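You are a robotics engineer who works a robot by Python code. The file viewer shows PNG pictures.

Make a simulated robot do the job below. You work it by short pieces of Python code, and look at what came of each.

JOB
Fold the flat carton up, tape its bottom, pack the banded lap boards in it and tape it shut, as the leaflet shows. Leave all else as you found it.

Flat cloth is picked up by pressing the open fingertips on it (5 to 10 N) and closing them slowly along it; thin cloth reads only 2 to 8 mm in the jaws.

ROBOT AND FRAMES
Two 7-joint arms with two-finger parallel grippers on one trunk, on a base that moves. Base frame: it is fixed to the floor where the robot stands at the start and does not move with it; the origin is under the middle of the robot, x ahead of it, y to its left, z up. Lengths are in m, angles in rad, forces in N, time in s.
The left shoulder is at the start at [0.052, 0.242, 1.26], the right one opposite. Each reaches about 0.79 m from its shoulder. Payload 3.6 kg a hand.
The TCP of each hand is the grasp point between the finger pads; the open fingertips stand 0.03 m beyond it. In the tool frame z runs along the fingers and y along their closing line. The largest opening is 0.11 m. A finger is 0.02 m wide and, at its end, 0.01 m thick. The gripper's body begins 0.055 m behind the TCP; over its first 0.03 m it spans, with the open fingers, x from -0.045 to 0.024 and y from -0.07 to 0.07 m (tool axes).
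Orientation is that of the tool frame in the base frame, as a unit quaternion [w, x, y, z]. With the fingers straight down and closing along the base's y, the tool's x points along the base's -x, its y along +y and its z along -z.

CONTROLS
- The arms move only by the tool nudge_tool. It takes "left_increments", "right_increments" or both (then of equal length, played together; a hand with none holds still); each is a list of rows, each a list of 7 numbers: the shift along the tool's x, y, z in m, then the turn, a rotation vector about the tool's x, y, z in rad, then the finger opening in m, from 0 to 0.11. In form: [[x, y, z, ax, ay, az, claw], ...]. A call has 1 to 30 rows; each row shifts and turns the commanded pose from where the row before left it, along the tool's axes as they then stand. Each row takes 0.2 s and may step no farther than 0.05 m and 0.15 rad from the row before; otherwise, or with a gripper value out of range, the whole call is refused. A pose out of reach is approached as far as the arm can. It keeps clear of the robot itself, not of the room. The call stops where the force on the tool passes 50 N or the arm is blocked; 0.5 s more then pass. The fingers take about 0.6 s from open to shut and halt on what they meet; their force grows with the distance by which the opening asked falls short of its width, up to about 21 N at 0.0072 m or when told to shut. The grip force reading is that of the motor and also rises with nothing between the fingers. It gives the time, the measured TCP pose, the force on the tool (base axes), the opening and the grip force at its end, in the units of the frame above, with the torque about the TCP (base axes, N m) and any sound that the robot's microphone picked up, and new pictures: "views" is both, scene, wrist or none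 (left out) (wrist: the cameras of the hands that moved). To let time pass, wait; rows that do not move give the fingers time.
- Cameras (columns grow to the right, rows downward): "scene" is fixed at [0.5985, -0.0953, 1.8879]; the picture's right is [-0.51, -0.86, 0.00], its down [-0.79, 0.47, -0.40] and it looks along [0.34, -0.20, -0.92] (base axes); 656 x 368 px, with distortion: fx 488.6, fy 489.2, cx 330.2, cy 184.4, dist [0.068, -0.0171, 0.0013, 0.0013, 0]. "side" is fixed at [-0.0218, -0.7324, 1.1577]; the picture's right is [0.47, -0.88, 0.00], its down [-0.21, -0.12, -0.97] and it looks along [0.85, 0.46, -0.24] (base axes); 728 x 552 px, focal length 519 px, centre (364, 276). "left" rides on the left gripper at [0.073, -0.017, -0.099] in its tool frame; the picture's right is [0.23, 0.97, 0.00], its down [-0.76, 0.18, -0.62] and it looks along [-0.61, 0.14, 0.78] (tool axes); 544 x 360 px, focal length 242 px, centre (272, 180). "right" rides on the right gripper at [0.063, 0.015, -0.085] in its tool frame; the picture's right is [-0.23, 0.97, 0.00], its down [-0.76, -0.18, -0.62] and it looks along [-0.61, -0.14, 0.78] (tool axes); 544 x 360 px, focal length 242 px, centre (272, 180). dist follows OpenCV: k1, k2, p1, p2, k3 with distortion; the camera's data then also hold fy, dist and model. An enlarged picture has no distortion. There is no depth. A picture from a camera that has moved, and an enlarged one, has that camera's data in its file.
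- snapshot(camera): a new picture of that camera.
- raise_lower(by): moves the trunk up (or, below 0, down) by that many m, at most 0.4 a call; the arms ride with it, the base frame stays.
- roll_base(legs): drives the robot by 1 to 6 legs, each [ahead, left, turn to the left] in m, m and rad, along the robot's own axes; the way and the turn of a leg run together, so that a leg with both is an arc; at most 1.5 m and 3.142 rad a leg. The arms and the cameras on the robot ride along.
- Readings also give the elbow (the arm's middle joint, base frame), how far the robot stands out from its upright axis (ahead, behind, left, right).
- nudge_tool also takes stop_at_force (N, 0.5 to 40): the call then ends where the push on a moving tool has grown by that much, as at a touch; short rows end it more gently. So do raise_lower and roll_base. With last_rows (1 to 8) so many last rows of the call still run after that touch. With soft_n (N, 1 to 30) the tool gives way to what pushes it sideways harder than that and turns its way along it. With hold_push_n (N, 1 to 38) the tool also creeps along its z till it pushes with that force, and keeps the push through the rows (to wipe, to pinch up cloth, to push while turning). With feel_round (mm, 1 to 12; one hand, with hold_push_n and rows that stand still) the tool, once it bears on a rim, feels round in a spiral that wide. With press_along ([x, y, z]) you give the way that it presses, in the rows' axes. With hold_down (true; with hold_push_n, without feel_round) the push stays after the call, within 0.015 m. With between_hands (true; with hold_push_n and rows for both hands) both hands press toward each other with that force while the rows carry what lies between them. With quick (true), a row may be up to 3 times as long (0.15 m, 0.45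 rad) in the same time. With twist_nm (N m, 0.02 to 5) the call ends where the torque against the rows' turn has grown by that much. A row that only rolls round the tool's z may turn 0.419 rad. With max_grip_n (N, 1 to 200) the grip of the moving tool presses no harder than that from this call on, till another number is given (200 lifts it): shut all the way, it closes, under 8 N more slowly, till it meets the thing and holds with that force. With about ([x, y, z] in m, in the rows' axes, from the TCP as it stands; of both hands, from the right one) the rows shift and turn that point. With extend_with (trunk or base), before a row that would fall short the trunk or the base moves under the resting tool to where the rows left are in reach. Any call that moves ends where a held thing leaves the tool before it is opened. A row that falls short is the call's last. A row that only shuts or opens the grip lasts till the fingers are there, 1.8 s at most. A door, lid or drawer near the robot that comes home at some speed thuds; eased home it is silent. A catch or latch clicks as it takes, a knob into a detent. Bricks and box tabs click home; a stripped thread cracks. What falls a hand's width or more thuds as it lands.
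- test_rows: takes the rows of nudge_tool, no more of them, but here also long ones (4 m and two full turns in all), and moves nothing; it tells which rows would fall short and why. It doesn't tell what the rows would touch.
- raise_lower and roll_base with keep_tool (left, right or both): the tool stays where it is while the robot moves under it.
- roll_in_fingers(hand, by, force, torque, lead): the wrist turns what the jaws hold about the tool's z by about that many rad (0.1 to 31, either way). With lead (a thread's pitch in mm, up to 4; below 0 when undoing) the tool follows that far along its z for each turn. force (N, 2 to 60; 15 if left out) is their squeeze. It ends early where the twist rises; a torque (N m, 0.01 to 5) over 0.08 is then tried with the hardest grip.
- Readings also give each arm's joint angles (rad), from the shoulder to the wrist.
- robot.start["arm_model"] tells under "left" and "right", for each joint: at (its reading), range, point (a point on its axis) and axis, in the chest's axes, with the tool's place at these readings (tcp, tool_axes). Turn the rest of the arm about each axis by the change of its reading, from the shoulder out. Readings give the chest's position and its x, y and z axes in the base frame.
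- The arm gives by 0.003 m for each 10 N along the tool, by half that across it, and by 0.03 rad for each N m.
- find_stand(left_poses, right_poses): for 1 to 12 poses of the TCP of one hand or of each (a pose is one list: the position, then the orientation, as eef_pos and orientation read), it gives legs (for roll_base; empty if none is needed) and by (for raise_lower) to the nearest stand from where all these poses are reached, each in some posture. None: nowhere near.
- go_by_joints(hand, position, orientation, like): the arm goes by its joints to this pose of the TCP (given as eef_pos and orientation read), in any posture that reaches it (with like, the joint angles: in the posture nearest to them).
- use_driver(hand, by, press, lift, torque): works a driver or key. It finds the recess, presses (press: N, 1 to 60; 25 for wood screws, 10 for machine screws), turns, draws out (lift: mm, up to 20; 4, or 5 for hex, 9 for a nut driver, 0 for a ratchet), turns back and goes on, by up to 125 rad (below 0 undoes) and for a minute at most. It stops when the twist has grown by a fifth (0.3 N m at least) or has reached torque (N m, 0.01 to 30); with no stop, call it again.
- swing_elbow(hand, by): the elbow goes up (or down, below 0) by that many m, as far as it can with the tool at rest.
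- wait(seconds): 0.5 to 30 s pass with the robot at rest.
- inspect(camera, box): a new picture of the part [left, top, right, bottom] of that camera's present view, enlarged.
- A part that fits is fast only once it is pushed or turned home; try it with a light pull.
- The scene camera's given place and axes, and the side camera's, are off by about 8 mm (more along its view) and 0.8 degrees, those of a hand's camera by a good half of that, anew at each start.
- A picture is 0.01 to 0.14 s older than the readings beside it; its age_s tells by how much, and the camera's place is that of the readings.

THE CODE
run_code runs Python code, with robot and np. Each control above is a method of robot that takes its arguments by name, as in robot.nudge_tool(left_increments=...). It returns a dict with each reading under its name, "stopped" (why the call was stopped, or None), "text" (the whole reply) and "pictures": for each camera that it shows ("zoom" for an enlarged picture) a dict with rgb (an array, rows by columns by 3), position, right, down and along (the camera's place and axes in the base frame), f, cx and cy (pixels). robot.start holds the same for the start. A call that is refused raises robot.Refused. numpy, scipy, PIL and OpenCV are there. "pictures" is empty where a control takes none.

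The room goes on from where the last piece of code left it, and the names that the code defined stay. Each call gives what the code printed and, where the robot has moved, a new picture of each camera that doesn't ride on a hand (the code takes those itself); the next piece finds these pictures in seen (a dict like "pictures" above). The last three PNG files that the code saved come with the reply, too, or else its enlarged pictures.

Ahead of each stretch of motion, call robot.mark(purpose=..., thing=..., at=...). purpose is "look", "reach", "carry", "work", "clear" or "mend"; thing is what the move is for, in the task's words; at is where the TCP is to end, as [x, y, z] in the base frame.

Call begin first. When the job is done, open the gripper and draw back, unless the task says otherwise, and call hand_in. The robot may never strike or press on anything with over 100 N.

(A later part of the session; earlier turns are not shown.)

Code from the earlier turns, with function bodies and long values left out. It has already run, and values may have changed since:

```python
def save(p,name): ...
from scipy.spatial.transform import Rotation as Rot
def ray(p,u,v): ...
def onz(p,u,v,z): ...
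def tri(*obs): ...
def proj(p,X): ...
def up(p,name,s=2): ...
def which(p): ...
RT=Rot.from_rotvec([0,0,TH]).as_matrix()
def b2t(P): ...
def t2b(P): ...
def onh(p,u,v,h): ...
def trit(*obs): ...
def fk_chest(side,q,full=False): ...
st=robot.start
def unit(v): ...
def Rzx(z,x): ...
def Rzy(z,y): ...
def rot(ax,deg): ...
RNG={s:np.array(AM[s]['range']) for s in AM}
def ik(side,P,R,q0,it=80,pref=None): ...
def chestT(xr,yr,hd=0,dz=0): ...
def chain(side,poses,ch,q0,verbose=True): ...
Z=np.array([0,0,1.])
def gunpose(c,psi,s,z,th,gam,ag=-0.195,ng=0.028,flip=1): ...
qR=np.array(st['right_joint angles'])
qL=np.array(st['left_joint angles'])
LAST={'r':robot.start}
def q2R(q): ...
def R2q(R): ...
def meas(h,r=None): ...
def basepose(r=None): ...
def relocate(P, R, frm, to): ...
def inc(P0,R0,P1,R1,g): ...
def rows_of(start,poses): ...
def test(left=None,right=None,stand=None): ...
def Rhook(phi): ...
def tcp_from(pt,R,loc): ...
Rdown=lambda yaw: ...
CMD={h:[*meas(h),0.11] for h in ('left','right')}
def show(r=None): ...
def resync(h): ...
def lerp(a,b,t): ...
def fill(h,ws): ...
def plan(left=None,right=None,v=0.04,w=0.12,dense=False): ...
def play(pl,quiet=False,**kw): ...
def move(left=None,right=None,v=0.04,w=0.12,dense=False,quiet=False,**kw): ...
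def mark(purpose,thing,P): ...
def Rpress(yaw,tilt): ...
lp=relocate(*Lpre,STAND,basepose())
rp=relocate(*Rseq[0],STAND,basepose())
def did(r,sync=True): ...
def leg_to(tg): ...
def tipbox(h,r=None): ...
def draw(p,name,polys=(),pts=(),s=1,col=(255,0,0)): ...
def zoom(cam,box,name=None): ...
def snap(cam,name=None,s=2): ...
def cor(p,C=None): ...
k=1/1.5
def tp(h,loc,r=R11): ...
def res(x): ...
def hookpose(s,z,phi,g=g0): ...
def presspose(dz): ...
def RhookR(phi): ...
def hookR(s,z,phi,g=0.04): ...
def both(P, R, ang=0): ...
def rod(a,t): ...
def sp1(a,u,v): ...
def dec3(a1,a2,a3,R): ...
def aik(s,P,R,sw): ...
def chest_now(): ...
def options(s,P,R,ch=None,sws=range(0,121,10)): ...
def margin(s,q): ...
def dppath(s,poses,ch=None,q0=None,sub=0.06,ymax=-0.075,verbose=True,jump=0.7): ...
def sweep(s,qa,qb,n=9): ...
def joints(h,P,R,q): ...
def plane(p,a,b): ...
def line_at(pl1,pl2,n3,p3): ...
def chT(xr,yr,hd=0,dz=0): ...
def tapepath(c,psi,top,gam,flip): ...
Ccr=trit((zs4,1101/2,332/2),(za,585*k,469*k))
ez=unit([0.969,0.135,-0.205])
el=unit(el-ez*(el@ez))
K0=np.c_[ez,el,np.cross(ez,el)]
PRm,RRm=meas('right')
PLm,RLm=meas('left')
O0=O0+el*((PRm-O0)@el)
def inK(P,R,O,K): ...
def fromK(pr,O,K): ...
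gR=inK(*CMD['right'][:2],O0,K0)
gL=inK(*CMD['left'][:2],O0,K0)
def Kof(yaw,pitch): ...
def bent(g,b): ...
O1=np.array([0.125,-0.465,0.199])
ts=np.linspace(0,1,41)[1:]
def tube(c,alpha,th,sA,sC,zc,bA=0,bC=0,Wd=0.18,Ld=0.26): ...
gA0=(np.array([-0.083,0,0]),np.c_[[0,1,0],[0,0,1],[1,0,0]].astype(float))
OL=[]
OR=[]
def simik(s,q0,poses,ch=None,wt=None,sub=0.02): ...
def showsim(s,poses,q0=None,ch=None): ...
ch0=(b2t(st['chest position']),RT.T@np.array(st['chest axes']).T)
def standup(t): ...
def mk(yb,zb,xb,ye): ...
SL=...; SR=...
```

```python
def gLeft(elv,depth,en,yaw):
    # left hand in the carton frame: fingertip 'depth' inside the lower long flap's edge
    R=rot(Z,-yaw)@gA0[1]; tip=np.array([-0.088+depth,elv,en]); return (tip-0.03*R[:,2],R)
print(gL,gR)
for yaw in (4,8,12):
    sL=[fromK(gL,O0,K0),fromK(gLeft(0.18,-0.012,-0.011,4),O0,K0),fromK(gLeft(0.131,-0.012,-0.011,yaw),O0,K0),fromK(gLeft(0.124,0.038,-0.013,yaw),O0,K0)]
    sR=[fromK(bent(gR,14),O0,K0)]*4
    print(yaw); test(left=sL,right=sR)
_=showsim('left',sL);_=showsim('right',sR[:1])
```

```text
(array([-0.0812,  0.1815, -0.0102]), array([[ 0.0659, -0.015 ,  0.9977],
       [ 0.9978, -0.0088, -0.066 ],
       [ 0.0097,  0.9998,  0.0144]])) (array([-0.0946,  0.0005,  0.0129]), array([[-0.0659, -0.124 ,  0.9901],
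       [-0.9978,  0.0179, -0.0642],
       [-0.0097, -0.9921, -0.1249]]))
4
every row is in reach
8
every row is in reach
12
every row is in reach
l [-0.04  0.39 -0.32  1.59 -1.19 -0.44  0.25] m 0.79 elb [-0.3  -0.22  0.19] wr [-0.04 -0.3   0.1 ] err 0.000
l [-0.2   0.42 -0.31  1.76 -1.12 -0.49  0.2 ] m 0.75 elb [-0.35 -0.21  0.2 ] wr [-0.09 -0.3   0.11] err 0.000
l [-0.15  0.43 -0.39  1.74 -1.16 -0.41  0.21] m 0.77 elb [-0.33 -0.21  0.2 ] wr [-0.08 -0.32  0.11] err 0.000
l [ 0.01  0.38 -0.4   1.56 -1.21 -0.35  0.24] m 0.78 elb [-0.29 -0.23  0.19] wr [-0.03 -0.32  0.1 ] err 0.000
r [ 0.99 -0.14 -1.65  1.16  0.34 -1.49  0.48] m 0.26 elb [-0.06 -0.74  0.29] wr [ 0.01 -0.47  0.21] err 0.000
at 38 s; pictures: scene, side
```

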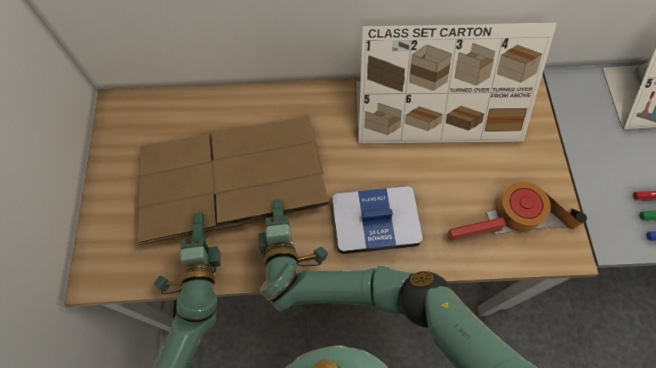

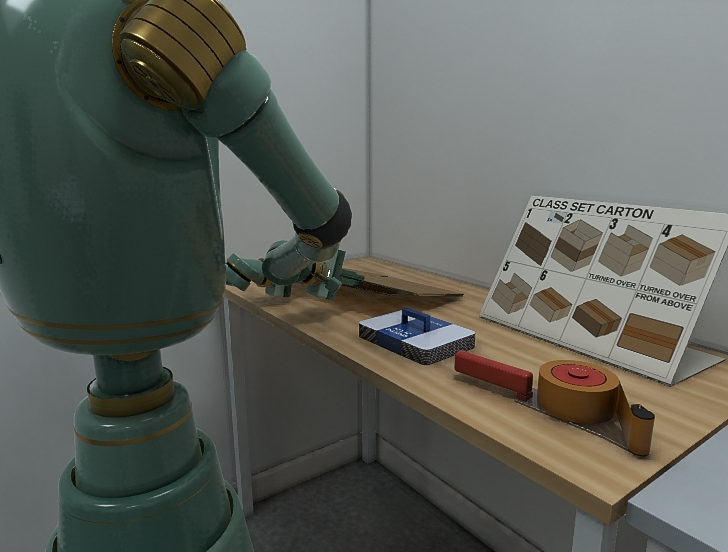

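```python
O0b=O0+[0,0,0.008]
mark('work','flat carton',fromK(bent(gR,14),O0b,K0)[0])
move(left=[fromK(gL,O0+(O0b-O0)*t,K0) for t in (.25,.5,.75,1)],right=[fromK(bent(gR,14*t),O0+(O0b-O0)*t,K0) for t in (.25,.5,.75,1)],v=0.01,w=0.07)
mark('reach','flat carton',fromK(gLeft(0.125,-0.012,-0.013,3.8),O0b,K0)[0])
move(left=[(None,None,0.026)],quiet=True)
move(left=[(*fromK(gLeft(0.176,-0.012,-0.011,3.8),O0b,K0),0.026),(*fromK(gLeft(0.126,-0.012,-0.013,3.8),O0b,K0),0.014)],v=0.02)
zl=zoom('left',[160,60,400,220]); draw(zl,'b.png',tipbox('left'),s=2)
zs4=zoom('scene',[130,110,340,255]); draw(zs4,'a.png',tipbox('left')+tipbox('right'),s=2)
za=zoom('side',[350,250,470,312]); up(za,'c.png',1.5)
```

```text
t 38.8 stopped None
L P [ 0.1465 -0.2835  0.0681] dcmd [-1.1 -0.1 -0. ] [ 0.9  0.1 -0.4] F [ 2.  -0.1  4. ] T [-0.25 -0.12  0.24] gap 0.0111 21.3
   q [-0.04  0.4  -0.32  1.62 -1.1  -0.46  0.19] elb [-0.31 -0.22  0.19]
R P [ 0.173  -0.4627  0.1122] dcmd [-0.8 -0.1  1.3] [ 0.2 -0.2 -0.3] F [-1.4 -0.6 -5. ] T [-0.25 -0.06  0.04] gap 0.0026 20.5
   q [ 1.01 -0.14 -1.66  1.18  0.37 -1.51  0.48] elb [-0.05 -0.74  0.29]
base [-0.3438 -0.5686  0.1104] out [0.551, 0.323, 0.425, 0.302] chest [-0.314 -0.573  0.483] ["left joints allow a turn about the tool's z of: [4.538, -5.236]", "right joints allow a turn about the tool's z of: [2.094, -4.014]"]
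t 41.3 stopped None
L P [ 0.1061 -0.343   0.0744] dcmd [-1.2 -0.2  0.7] [ 0.1 -0.3 -0. ] F [-0.8 -0.4 -0.2] T [-0.03 -0.01  0.  ] gap 0.0133 0.0
   q [-0.15  0.32 -0.38  1.77 -1.04 -0.58  0.07] elb [-0.34 -0.24  0.18]
R P [ 0.1748 -0.4627  0.1132] dcmd [-2.5 -0.1  0.3] [-0.2  0.4 -0.5] F [-0.3  1.7  1.6] T [ 0.11 -0.39  0.12] gap 0.0026 21.0
   q [ 1.01 -0.13 -1.66  1.19  0.36 -1.5   0.49] elb [-0.05 -0.75  0.29]
base [-0.3438 -0.5686  0.1104] out [0.551, 0.323, 0.397, 0.302] chest [-0.314 -0.573  0.483] ["left joints allow a turn about the tool's z of: [4.712, -1.92]"]
at 41 s; pictures: scene, side, b.png, a.png, c.png
```

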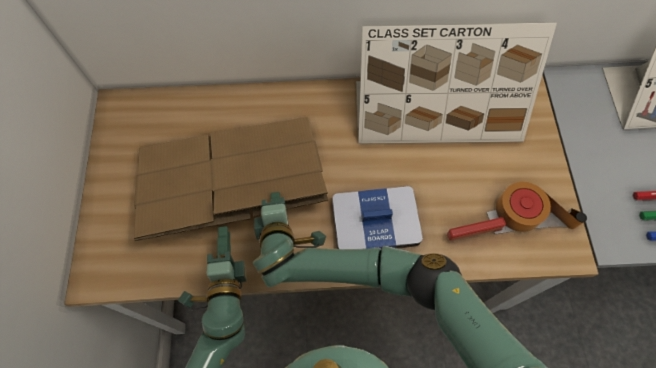

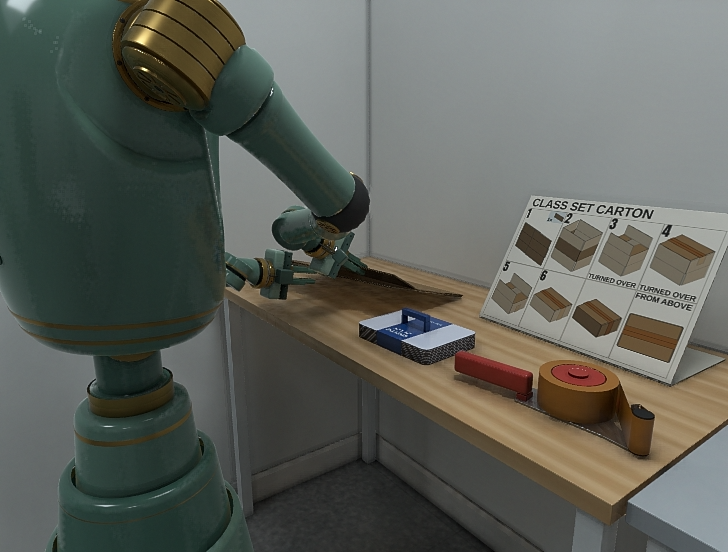

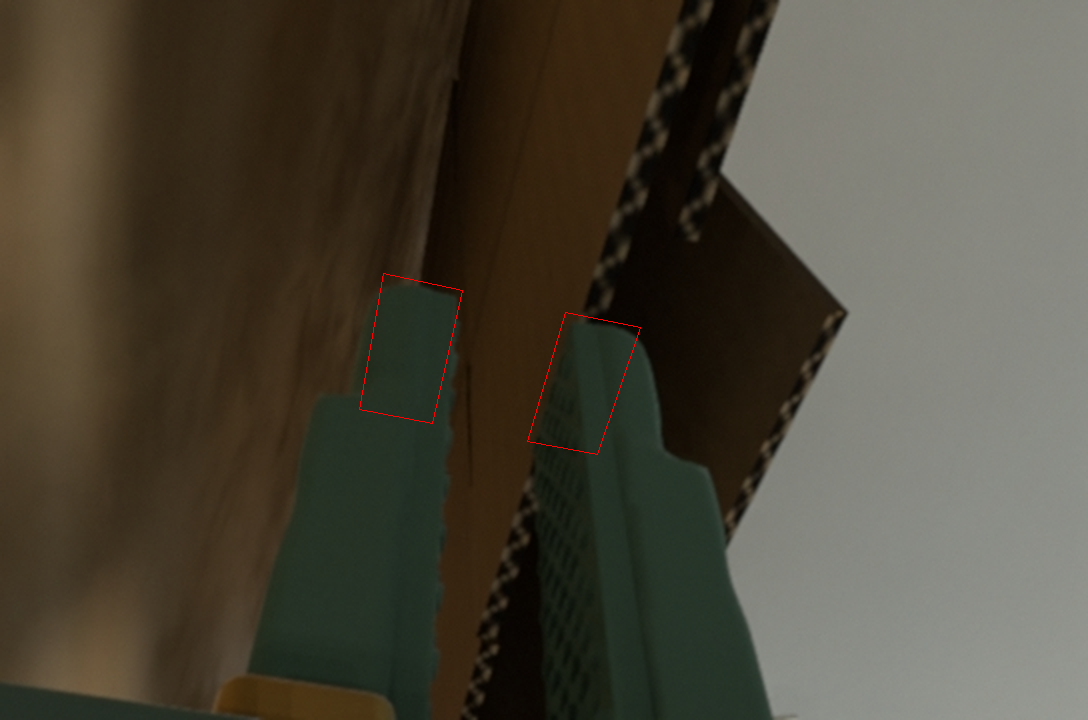

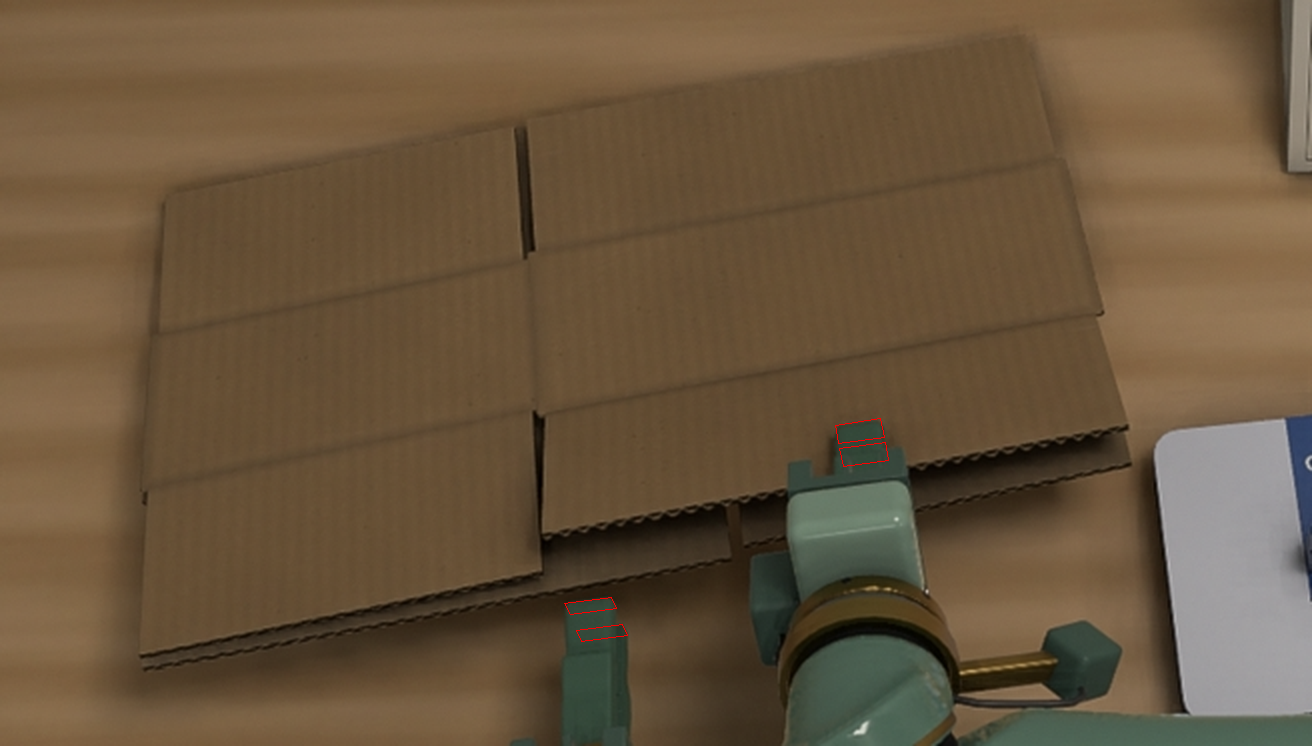

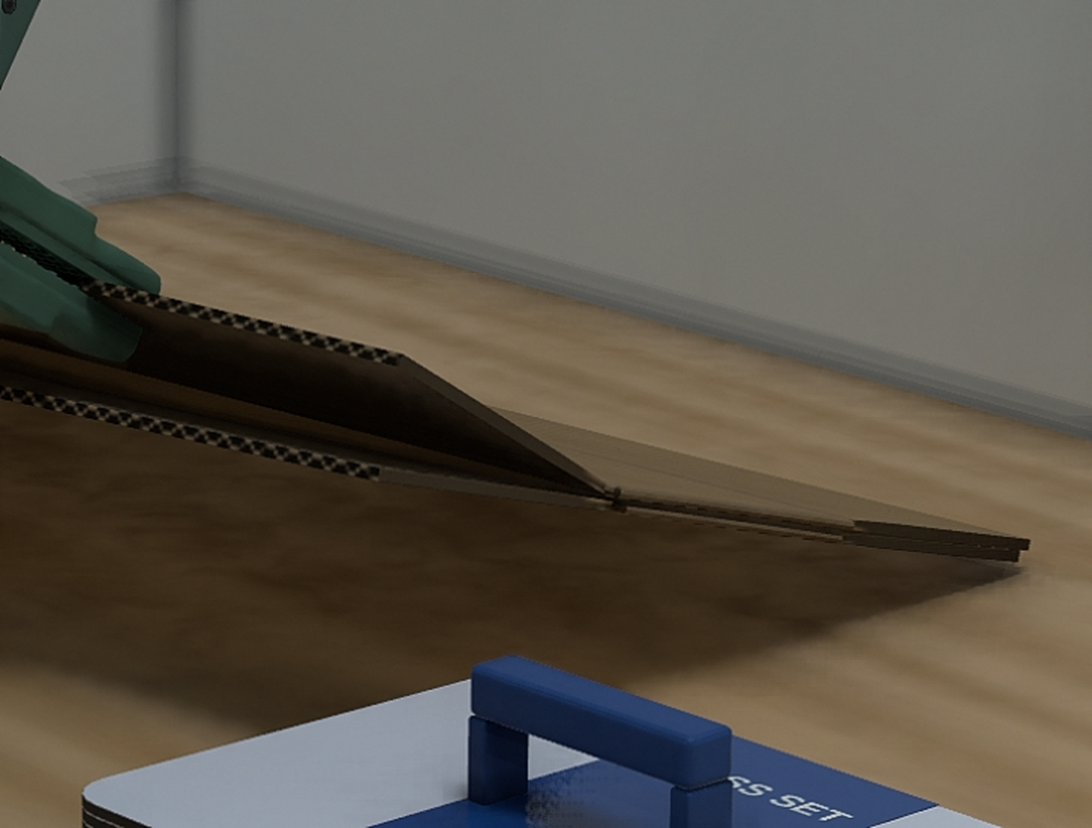

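```python
Pl,Rl=meas('left')
pAt=line_at(plane(zl,(713/2,0),(484/2,718/2)),plane(zs4,(143/2,666/2),(730/2,558/2)),Rl[:,0],Pl)
pAb=line_at(plane(zl,(683/2,0),(462/2,718/2)),plane(zs4,(143/2,671/2),(730/2,563/2)),Rl[:,0],Pl)
print('A top',pAt,Rl.T@(pAt-Pl),'A bottom',pAb,Rl.T@(pAb-Pl))
Dc=trit((zl,699/2,242/2),(zs4,541/2,571/2)); Cc=trit((zl,848/2,313/2),(zs4,543/2,534/2)); print('D',Dc,Rl.T@(Dc[0]-Pl),'C',Cc,Rl.T@(Cc[0]-Pl))
Cnr=trit((zs4,1128/2,426/2),(za,405*k,354*k)); Ccr=trit((zs4,1096/2,318/2),(za,609*k,487*k)); Cfr=trit((zs4,1028/2,33/2),(za,1030*k,539*k)); Bnr=trit((zs4,1129/2,461/2),(za,379*k,466*k))
for n,v in (('Cnr',Cnr),('Ccr',Ccr),('Cfr',Cfr),('Bnr',Bnr)): print(n,v)
ax=unit(Cfr[0]-Ccr[0]); lf=unit(Cc[0]-Cnr[0]); fl=unit(Ccr[0]-Cnr[0])
print('axis',ax,np.degrees(np.arcsin(-ax[2])),'left',lf,np.linalg.norm(Cc[0]-Cnr[0]),'flap',fl,np.degrees(np.arccos(ax@fl)),np.linalg.norm(Ccr[0]-Cnr[0]),'B flap',unit(Ccr[0]-[0,0,0.004]-Bnr[0]))
print(meas('right')[1])
```

```text
A top [ 0.1476 -0.3399  0.0806] [-0.      0.0148  0.0393] A bottom [ 0.1466 -0.34    0.0771] [-0.      0.0112  0.0391]
D (array([ 0.1517, -0.3211,  0.0886]), [0.0005, 0.0005]) [0.0183 0.024  0.043 ] C (array([ 0.1598, -0.3268,  0.1127]), [0.0003, 0.0003]) [0.0118 0.0491 0.0455]
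Cnr (array([ 0.1968, -0.5777,  0.1094]), [0.0009, 0.0009])
Ccr (array([ 0.2713, -0.5673,  0.0617]), [0.0014, 0.0014])
Cfr (array([ 0.4551, -0.5408,  0.0103]), [0.0, 0.0])
Bnr (array([ 0.1902, -0.5774,  0.0831]), [0.0002, 0.0002])
axis [ 0.9539  0.1374 -0.2666] 15.463897588581707 left [-0.1457  0.9892  0.013 ] 0.2536846803054559 flap [ 0.8364  0.1172 -0.5354] 16.91032088599601 0.08908097726107597 B flap [ 0.9475  0.1179 -0.2973]
[[ 0.0819 -0.5356  0.8405]
 [-0.9966 -0.0543  0.0625]
 [ 0.0122 -0.8427 -0.5383]]
at 41 s; pictures: none, as the robot has not moved
```

```python
ez=unit([0.954,0.137,-0.272]); el=np.array([-0.1457,0.9892,0.006]); el=unit(el-ez*(el@ez)); K0=np.c_[ez,el,np.cross(ez,el)]
RL=K0@rot(Z,-3.8)@gA0[1]; EA=np.array([0.147,-0.3395,0.0792])
PL=EA+0.008*RL[:,2]
mark('reach','flat carton',PL)
move(left=[(EA-0.037*RL[:,2],RL,0.013),(PL,RL,0.013)],v=[0.01,0.015],quiet=True)
r=move(left=[(None,None,0.0)])
zl=zoom('left',[160,60,400,220]); up(zl,'b.png',2)
zs4=zoom('scene',[130,110,340,255]); draw(zs4,'a.png',tipbox('left')+tipbox('right'),s=2)
za=zoom('side',[350,250,470,312]); up(za,'c.png',1.5)
```

```text
t 43.4 stopped None
L P [ 0.1546 -0.3384  0.077 ] dcmd [ 0.1 -0.5  0. ] [ 0.2 -0.   0.2] F [-0.8 -0.7  1.3] T [ 0.06 -0.05 -0.03] gap 0.0027 21.0
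   q [ 0.01  0.34 -0.42  1.69 -0.74 -0.61 -0.13] elb [-0.29 -0.24  0.18]
R P [ 0.1747 -0.4625  0.1133] dcmd [-2.4 -0.3  0.2] [-0.1  0.3 -0.5] F [0.  0.7 1.4] T [ 0.06 -0.37  0.13] gap 0.0026 20.6
   q [ 1.01 -0.13 -1.66  1.18  0.36 -1.5   0.49] elb [-0.05 -0.75  0.29]
base [-0.3438 -0.5686  0.1104] out [0.551, 0.323, 0.405, 0.302] chest [-0.314 -0.573  0.483] ["left joints allow a turn about the tool's z of: [4.538, -1.745]"]
at 43 s; pictures: scene, side, b.png, a.png, c.png
```

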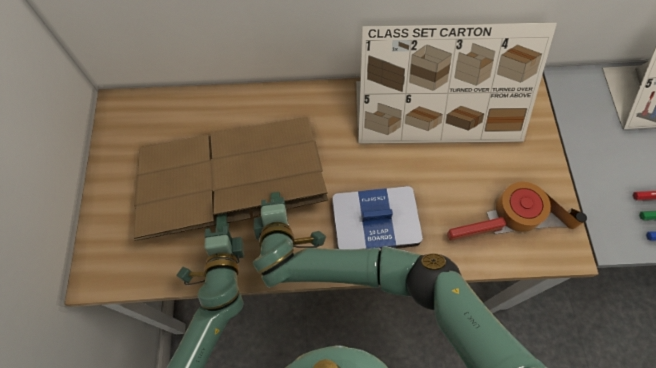

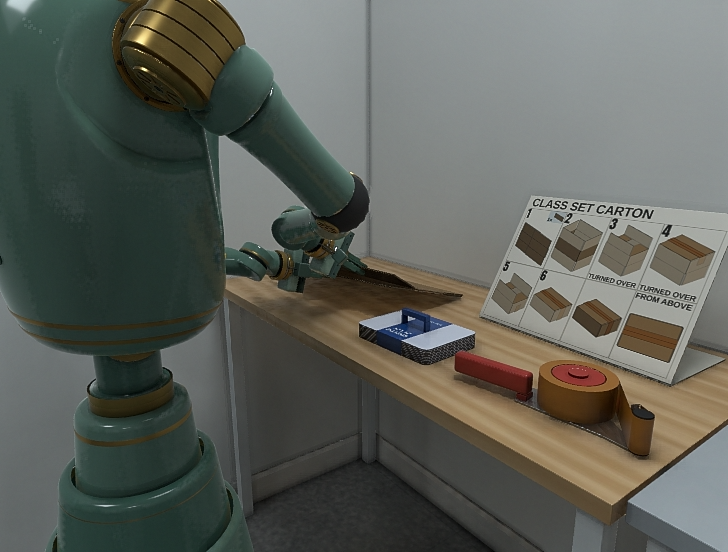

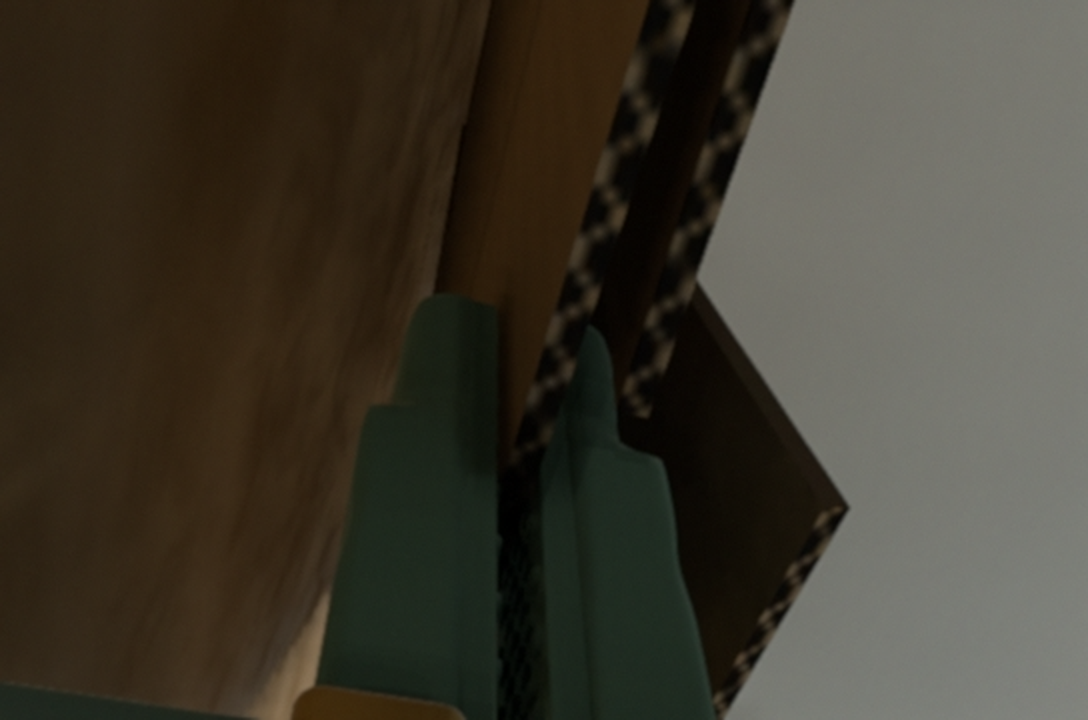

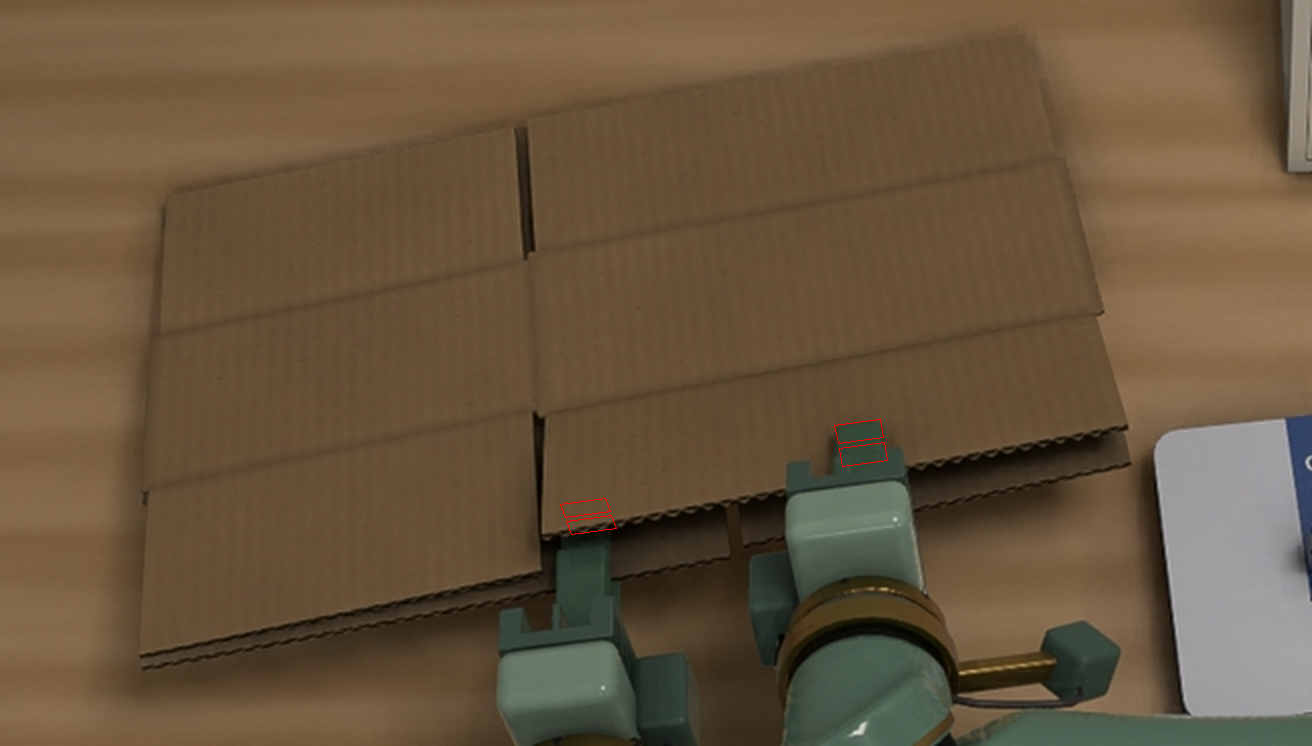

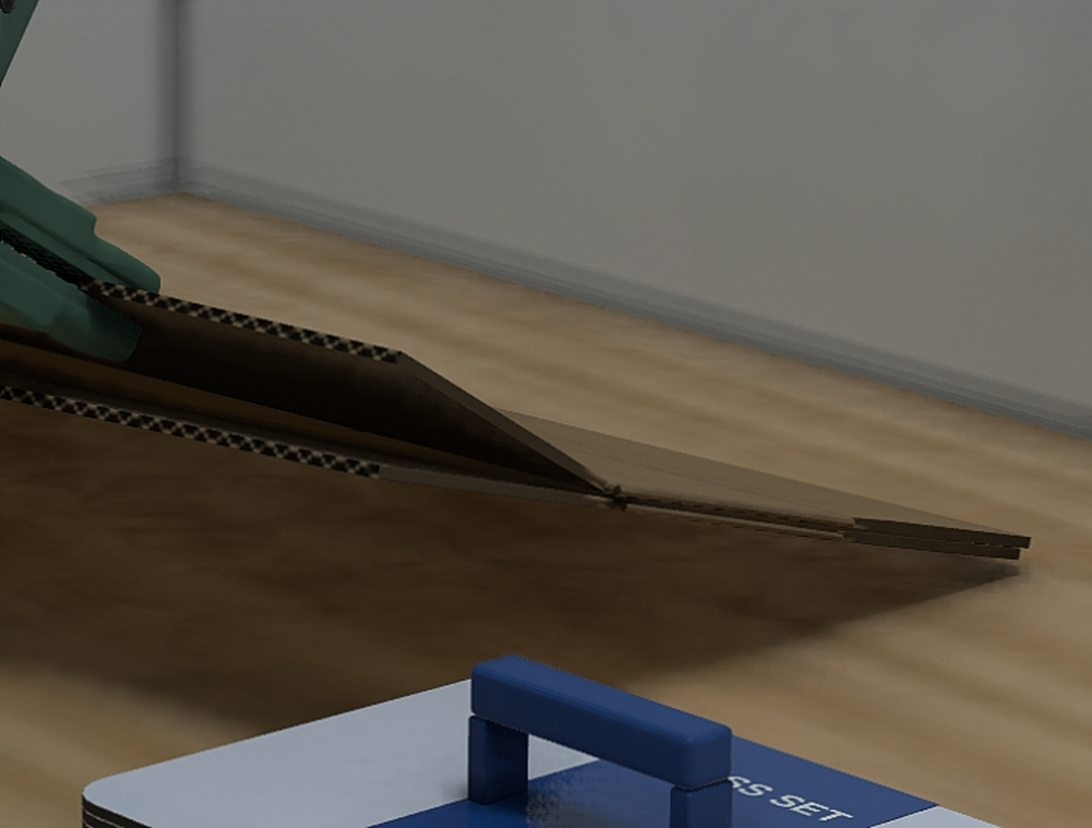

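```python
PRm,RRm=meas('right'); PLm,RLm=meas('left')
ez=unit([0.954,0.137,-0.275]); el=np.array([-0.1457,0.9892,0.006]); el=unit(el-ez*(el@ez)); K0=np.c_[ez,el,np.cross(ez,el)]
flC=unit(RRm[:,2]-el*(el@RRm[:,2]))
OC=PRm+flC*((Cnr[0]-PRm)@flC+0.089)
OA=PLm+ez*((EA-PLm)@ez+0.089)
print('OC-OA in K',K0.T@(OC-OA),'R depth',0.03-(Cnr[0]-PRm)@flC)
sC=0.26-0.003-(PRm-Cnr[0])@el; rel=K0.T@(OC-OA); th0=np.degrees(np.arcsin((rel[2]-0.003)/0.18)); sA=0.18*np.cos(np.radians(th0))+sC+rel[1]
print('sA',sA,'sC',sC,'th0',th0)
gA=inK(PLm,RLm,OA,K0); gC=inK(PRm,RRm,OC,K0); dz=rel[0]
def tubeK(c,K,th,bA=0,bC=0):
    # c: centre of the tube at the level of the held flaps' creases
    eA=-K[:,1]; n=K[:,2]; t=np.radians(th); eD=eA*np.cos(t)+n*np.sin(t)
    PAD=np.array(c)-0.13*eA-0.09*eD
    oa=PAD+sA*eA-0.0015*n; oc=PAD+0.18*eD+sC*eA+0.0015*n+dz*K[:,0]
    cs=[PAD,PAD+0.26*eA,PAD+0.26*eA+0.18*eD,PAD+0.18*eD]
    return fromK(bent(gA,-bA),oa,K),fromK(bent(gC,bC),oc,K),cs
c0=OA+0.0015*K0[:,2]-(sA-0.13)*(-el)+0.09*(-el*np.cos(np.radians(th0))+K0[:,2]*np.sin(np.radians(th0)))
print(c0,tubeK(c0,K0,th0)[0][0]-PLm,tubeK(c0,K0,th0)[1][0]-PRm)
def ss(t,a,b): x=np.clip((t-a)/(b-a),0,1); return x*x*(3-2*x)
def lin(t,a,b): return np.clip((t-a)/(b-a),0,1)
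Kb=Kof(8.2,16); Kc=Rot.from_matrix(Kb.T@K0).as_rotvec()
def opener(t,c1=(0.2,-0.41,0.203),al1=-205,th1=112,zb=0.06,yb=0.04):
    p=16+74*lin(t,0,0.85); roll=(-al1-81.8)*lin(t,0.1,1)**1.15; th=th0+(th1-th0)*lin(t,0.12,1)**1.2
    K=Kof(8.2,p)@rot([1,0,0],roll)@Rot.from_rotvec(Kc*(1-t)).as_matrix()
    c=c0*(1-t)+np.array(c1)*t; c[1]-=yb*np.sin(np.pi*t)
    cs=tubeK(np.zeros(3),K,th)[2]; low=min((x+0.193*K[:,0])[2] for x in cs)
    cs0=tubeK(np.zeros(3),K0,th0)[2]; low0=min((x+0.193*K0[:,0])[2] for x in cs0)
    c[2]=-low+(c0[2]+low0)*(1-t)+(c1[2]-0.193)*t+zb*abs(np.sin(np.pi*t))**0.8*(t<1)
    return c,K,th,5*lin(t,0.1,0.4),-5*lin(t,0,0.3)
def evalpath(f,ts,verbose=True):
    T=[tubeK(*f(t)) for t in ts]; SL=[x[0] for x in T]; SR=[x[1] for x in T]
    oL=simik('left',LAST['r']['left_joint angles'],SL); oR=simik('right',LAST['r']['right_joint angles'],SR); clear=9
    for t,x,a,b in zip(ts,T,oL,oR):
        K=f(t)[1]; cl=9
        for i in range(4):
            for u in np.linspace(0,1,8):
                for w_ in np.linspace(-0.09,0.193,6):
                    p=x[2][i]*(1-u)+x[2][(i+1)%4]*u+w_*K[:,0]; h=0
                    if 0.07<p[0]<0.245 and p[1]<-0.58: h=0.062 if (p[1]<-0.645 and 0.14<p[0]<0.18) else 0.031
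                    cl=min(cl,p[2]-h)
        if verbose: print('%.2f th %3.0f'%(t,f(t)[2]),np.round(x[0][0],2),np.round(x[1][0],2),'clear %.3f'%cl,'Lelb %.2f'%a[1][1],'mL %.2f mR %.2f'%(margin('left',a[0]),margin('right',b[0])),'err %.3f'%max(a[3],b[3]),'wrists %.2f'%np.linalg.norm(a[2]-b[2]),np.round(b[0],1))
    return SL,SR
SL,SR=evalpath(opener,np.linspace(0,1,21)[1:])
test(left=SL,right=SR)
```

```text
OC-OA in K [ 0.0027 -0.1255  0.0085] R depth 0.02337851389675223
sA 0.19422251624709175 sC 0.13979386390707538 th0 1.7608903957975552
[ 0.2365 -0.3527  0.0587] [0. 0. 0.] [0. 0. 0.]
0.05 th   2 [ 0.15 -0.35  0.11] [ 0.18 -0.47  0.15] clear 0.017 Lelb -0.22 mL 0.67 mR 0.32 err 0.000 wrists 0.15 [ 1.1 -0.1 -1.6  1.3  0.5 -1.6  0.4]
0.10 th   2 [ 0.15 -0.36  0.14] [ 0.18 -0.48  0.17] clear 0.027 Lelb -0.22 mL 0.55 mR 0.35 err 0.000 wrists 0.15 [ 1.1 -0.  -1.5  1.4  0.6 -1.7  0.4]
0.15 th   4 [ 0.15 -0.36  0.17] [ 0.18 -0.49  0.2 ] clear 0.036 Lelb -0.22 mL 0.45 mR 0.39 err 0.000 wrists 0.16 [ 1.1 -0.  -1.4  1.5  0.8 -1.8  0.4]
0.20 th   8 [ 0.15 -0.37  0.21] [ 0.18 -0.5   0.24] clear 0.044 Lelb -0.22 mL 0.37 mR 0.41 err 0.000 wrists 0.16 [ 1.1  0.  -1.3  1.5  0.9 -1.9  0.4]
0.25 th  13 [ 0.15 -0.38  0.24] [ 0.18 -0.51  0.27] clear 0.050 Lelb -0.23 mL 0.31 mR 0.41 err 0.000 wrists 0.17 [ 1.1  0.  -1.2  1.6  1.  -2.   0.5]
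0.30 th  18 [ 0.15 -0.38  0.26] [ 0.18 -0.52  0.29] clear 0.056 Lelb -0.25 mL 0.28 mR 0.41 err 0.000 wrists 0.18 [ 1.1  0.  -1.1  1.6  1.2 -2.1  0.6]
0.35 th  24 [ 0.14 -0.38  0.29] [ 0.18 -0.52  0.32] clear 0.060 Lelb -0.27 mL 0.26 mR 0.39 err 0.000 wrists 0.19 [ 1.2 -0.  -1.   1.6  1.3 -2.2  0.7]
0.40 th  30 [ 0.14 -0.38  0.31] [ 0.18 -0.53  0.34] clear 0.063 Lelb -0.29 mL 0.27 mR 0.38 err 0.000 wrists 0.20 [ 1.2 -0.  -0.9  1.5  1.5 -2.3  0.8]
0.45 th  36 [ 0.14 -0.38  0.32] [ 0.18 -0.54  0.35] clear 0.066 Lelb -0.27 mL 0.00 mR 0.38 err 0.000 wrists 0.21 [ 1.3 -0.  -0.9  1.5  1.6 -2.4  0.9]
0.50 th  42 [ 0.13 -0.38  0.33] [ 0.19 -0.54  0.36] clear 0.066 Lelb -0.21 mL 0.00 mR 0.38 err 0.000 wrists 0.22 [ 1.3 -0.  -0.9  1.4  1.7 -2.4  1.1]
0.55 th  48 [ 0.13 -0.38  0.34] [ 0.19 -0.54  0.37] clear 0.035 Lelb -0.19 mL 0.00 mR 0.38 err 0.000 wrists 0.23 [ 1.3 -0.  -0.9  1.4  1.8 -2.4  1.2]
0.60 th  55 [ 0.13 -0.37  0.35] [ 0.19 -0.54  0.37] clear 0.065 Lelb -0.18 mL 0.00 mR 0.38 err 0.000 wrists 0.24 [ 1.4 -0.  -0.9  1.3  1.9 -2.4  1.3]
0.65 th  62 [ 0.13 -0.36  0.35] [ 0.19 -0.54  0.37] clear 0.062 Lelb -0.17 mL 0.00 mR 0.38 err 0.000 wrists 0.25 [ 1.4 -0.  -0.9  1.3  1.9 -2.4  1.4]
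0.70 th  69 [ 0.13 -0.35  0.35] [ 0.19 -0.54  0.36] clear 0.059 Lelb -0.16 mL 0.00 mR 0.37 err 0.000 wrists 0.25 [ 1.4 -0.  -0.9  1.2  1.9 -2.4  1.5]
0.75 th  76 [ 0.13 -0.34  0.34] [ 0.19 -0.54  0.35] clear 0.054 Lelb -0.16 mL 0.00 mR 0.36 err 0.000 wrists 0.26 [ 1.4 -0.  -0.9  1.2  2.  -2.4  1.6]
0.80 th  83 [ 0.14 -0.33  0.33] [ 0.19 -0.53  0.34] clear 0.048 Lelb -0.16 mL 0.00 mR 0.34 err 0.000 wrists 0.27 [ 1.4 -0.1 -0.9  1.1  2.  -2.3  1.7]
0.85 th  90 [ 0.14 -0.32  0.31] [ 0.19 -0.53  0.32] clear 0.041 Lelb -0.16 mL 0.00 mR 0.31 err 0.000 wrists 0.27 [ 1.4 -0.1 -0.9  1.   2.  -2.3  1.8]
0.90 th  97 [ 0.15 -0.31  0.31] [ 0.19 -0.53  0.32] clear 0.033 Lelb -0.15 mL 0.00 mR 0.33 err 0.000 wrists 0.27 [ 1.4 -0.1 -0.9  1.1  1.9 -2.2  1.9]
0.95 th 105 [ 0.15 -0.3   0.3 ] [ 0.18 -0.52  0.31] clear 0.023 Lelb -0.15 mL 0.00 mR 0.34 err 0.000 wrists 0.28 [ 1.4 -0.1 -1.   1.1  1.9 -2.2  2.1]
1.00 th 112 [ 0.15 -0.29  0.28] [ 0.18 -0.51  0.29] clear 0.010 Lelb -0.15 mL 0.00 mR 0.35 err 0.000 wrists 0.28 [ 1.3 -0.1 -1.   1.2  1.8 -2.1  2.2]
every row is in reach
at 43 s; pictures: scene, side
```

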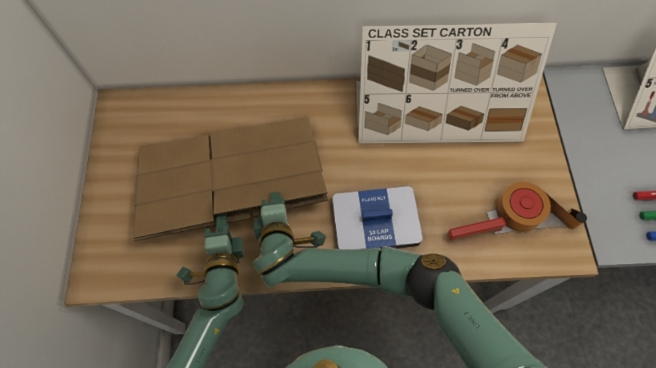

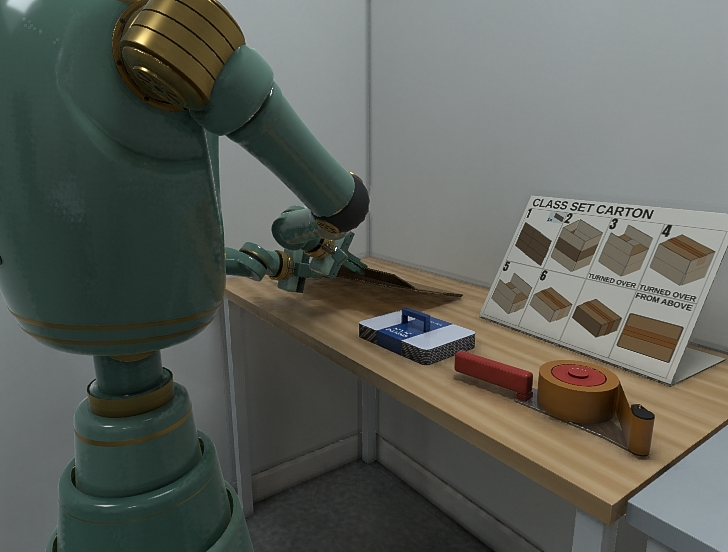

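```python
def runpath(f,t0,t1,v=0.02,w=0.06,n=40,**kw):
    T=[tubeK(*f(t)) for t in np.linspace(t0,t1,n+1)[1:]]
    return move(left=[x[0] for x in T],right=[x[1] for x in T],v=v,w=w,dense=True,**kw)
def tubepolys(c,K,th,*a):
    cs=tubeK(c,K,th)[2]; return [[x+w_*K[:,0] for x in cs] for w_ in (0,0.104,0.193)]
for h in ('left','right'): resync(h)
mark('work','flat carton',tubeK(*opener(1))[0][0])
r=runpath(opener,0,0.36)
sc=snap('scene');draw(sc,'a.png',tubepolys(*opener(0.36)),s=2)
sd=snap('side');draw(sd,'b.png',tubepolys(*opener(0.36)),s=1.5)
lc=snap('left','c.png')
```

```text
t 46.7 stopped None
L P [ 0.1416 -0.3832  0.2884] dcmd [-0.4  0.   1.4] [ 0.1 -0.5 -0. ] F [ 1.  -2.6  0.3] T [-0.09  0.03 -0.03] gap 0.0027 20.7
   q [ 0.49  0.22 -0.33  2.25  0.92 -2.3  -0.74] elb [-0.15 -0.27  0.21]
R P [ 0.1826 -0.5249  0.3212] dcmd [-0.5 -0.2  1.1] [ 0.5 -0.5  0.2] F [-1.2  1.5 -1.2] T [-0.08  0.05  0.05] gap 0.0025 21.4
   q [ 1.18 -0.03 -0.96  1.56  1.35 -2.26  0.7 ] elb [-0.01 -0.78  0.35]
base [-0.3438 -0.5686  0.1104] out [0.554, 0.323, 0.364, 0.305] chest [-0.314 -0.573  0.483] ["left joints allow a turn about the tool's z of: [2.793, -1.047]", "right joints allow a turn about the tool's z of: [2.618, -3.665]"]
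at 47 s; pictures: scene, side, a.png, b.png, c.png
```

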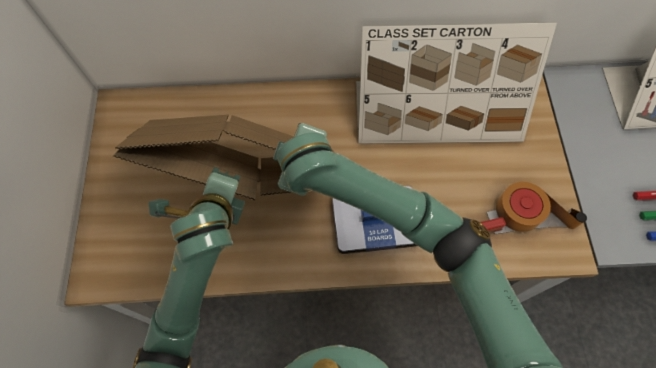

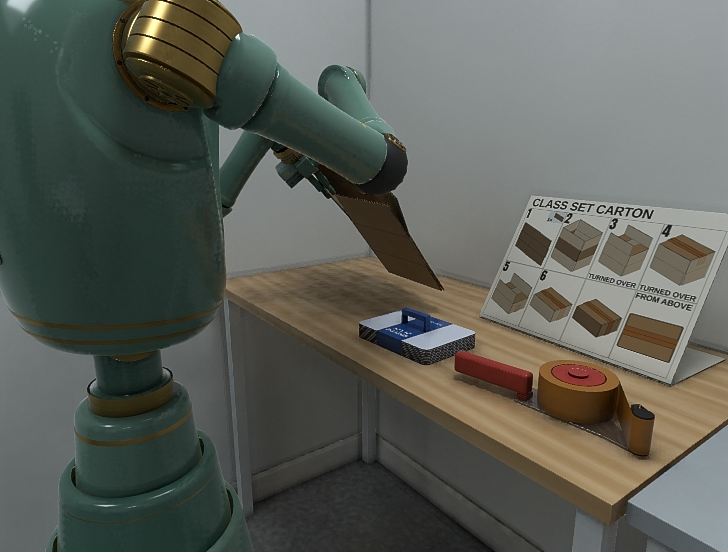

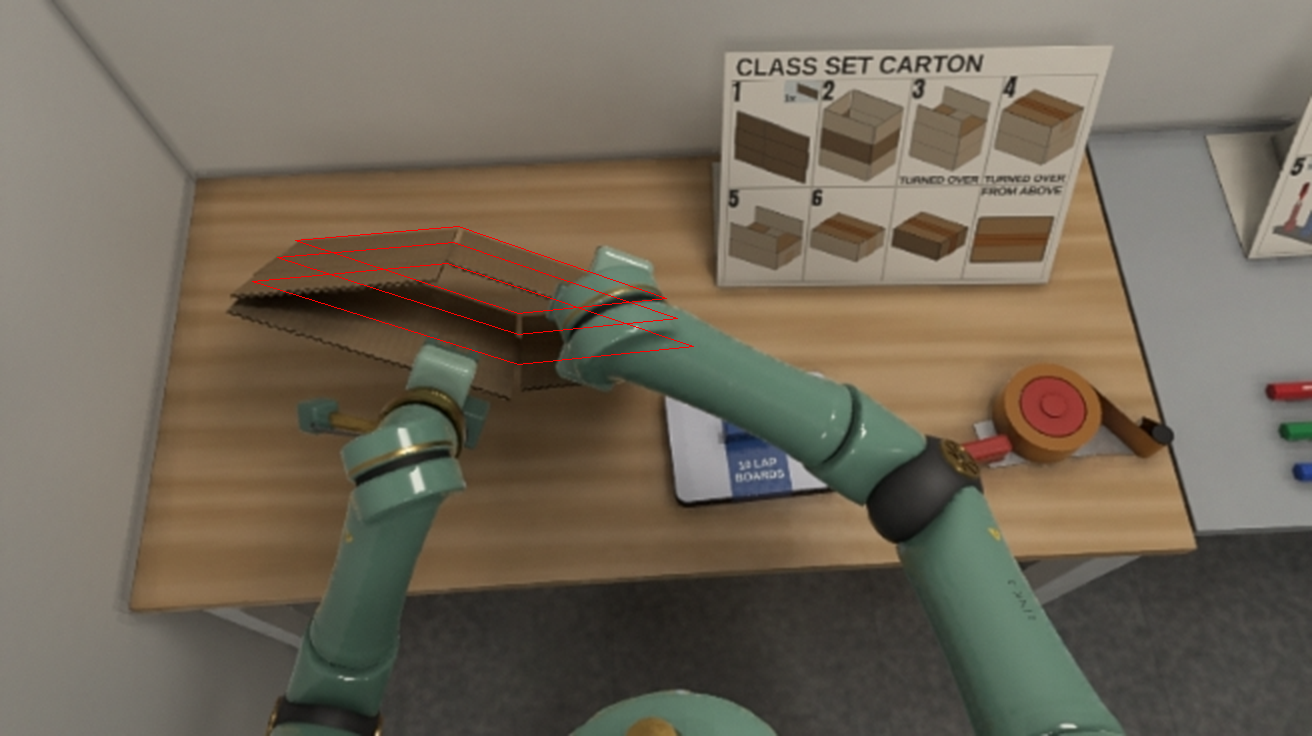

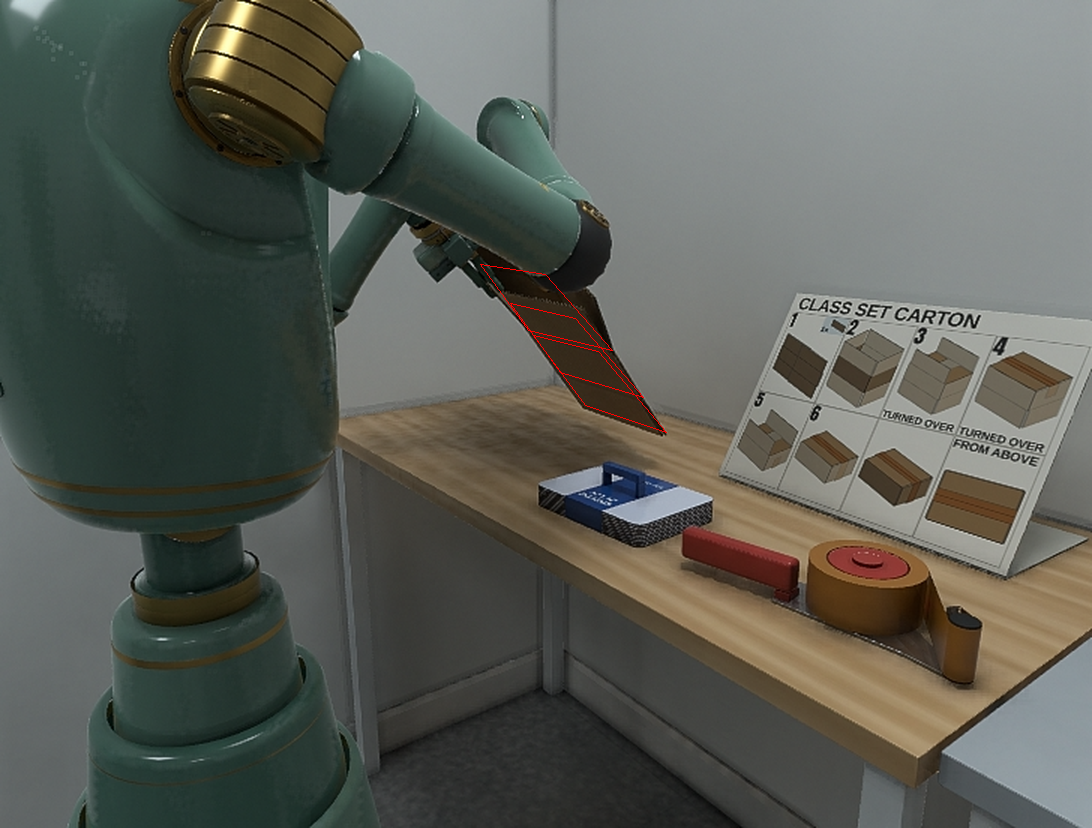

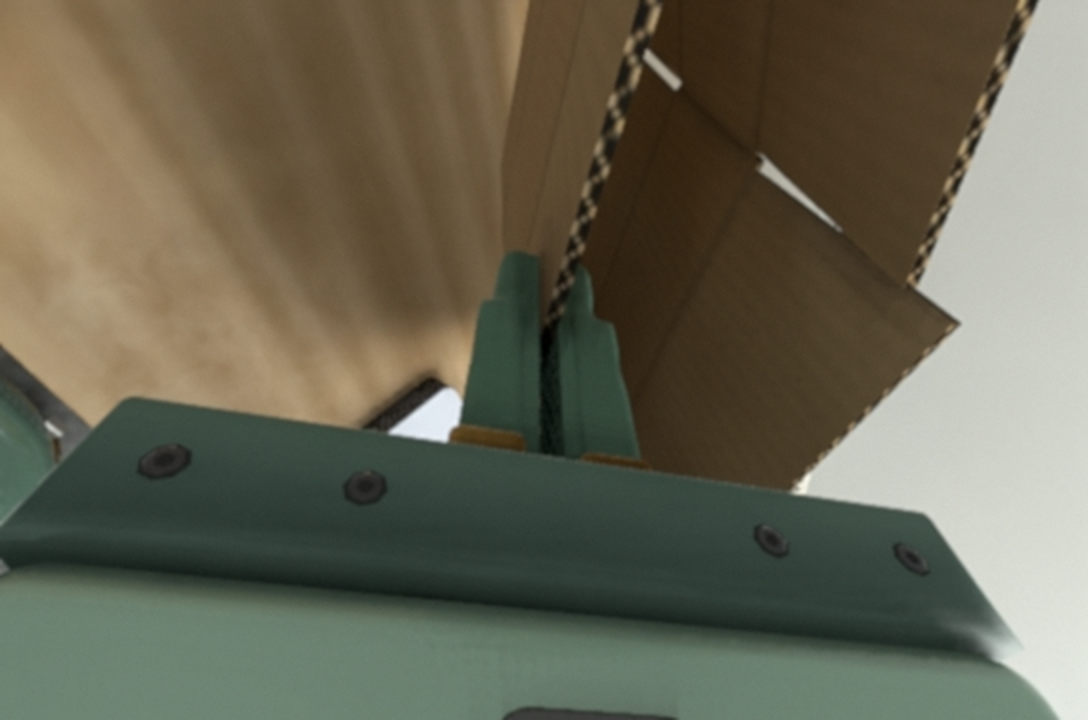

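```python
T=[tubeK(*opener(t)) for t in np.linspace(0.4,1,13)]
for o in options('left',*meas('left')):
    if o[1][5]<0:
        s_=simik('left',o[1],[x[0] for x in T]); print(o[0],np.round(o[2],2),'m %.2f'%min(margin('left',a[0]) for a in s_),'ymax %.2f'%max(a[1][1] for a in s_),np.round(s_[-1][0],2))
```

```text
0 [-0.17 -0.36  0.2 ] m 0.00 ymax -0.38 [ 1.2  -0.4   0.9   1.57  0.2  -2.86 -3.  ]
10 [-0.16 -0.31  0.2 ] m 0.00 ymax -0.34 [ 1.2  -0.4   0.9   1.57  0.2  -2.86 -3.  ]
20 [-0.15 -0.27  0.21] m 0.00 ymax -0.15 [ 1.09  0.68 -0.7   1.56  2.49 -2.86 -1.65]
30 [-0.14 -0.23  0.23] m 0.00 ymax -0.15 [ 1.09  0.68 -0.7   1.56  2.49 -2.86 -1.65]
40 [-0.13 -0.2   0.25] m 0.00 ymax -0.15 [ 1.09  0.68 -0.7   1.56  2.49 -2.86 -1.65]
50 [-0.12 -0.16  0.28] m 0.02 ymax -0.14 [ 1.1   0.68 -0.71  1.56  2.48 -2.84 -1.67]
60 [-0.11 -0.14  0.32] m 0.13 ymax -0.13 [ 1.12  0.71 -0.76  1.56  2.42 -2.73 -1.75]
70 [-0.1  -0.12  0.36] m 0.27 ymax -0.12 [ 1.21  0.76 -0.92  1.56  2.33 -2.51 -1.91]
80 [-0.09 -0.11  0.4 ] m 0.27 ymax -0.11 [ 1.35  0.82 -1.15  1.56  2.29 -2.28 -2.06]
90 [-0.08 -0.11  0.44] m 0.27 ymax -0.11 [ 1.53  0.86 -1.42  1.56  2.29 -2.06 -2.18]
100 [-0.07 -0.11  0.49] m 0.27 ymax -0.11 [ 1.72  0.86 -1.68  1.56  2.31 -1.88 -2.29]
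110 [-0.06 -0.12  0.53] m 0.27 ymax -0.12 [ 1.88  0.84 -1.92  1.56  2.35 -1.72 -2.38]
120 [-0.06 -0.14  0.57] m 0.24 ymax -0.13 [ 2.    0.8  -2.12  1.56  2.4  -1.59 -2.47]
120 [-0.06 -0.14  0.57] m 0.03 ymax -0.13 [-1.12  2.35  0.99  1.56  2.41 -1.57 -2.48]
at 47 s; pictures: none, as the robot has not moved
```

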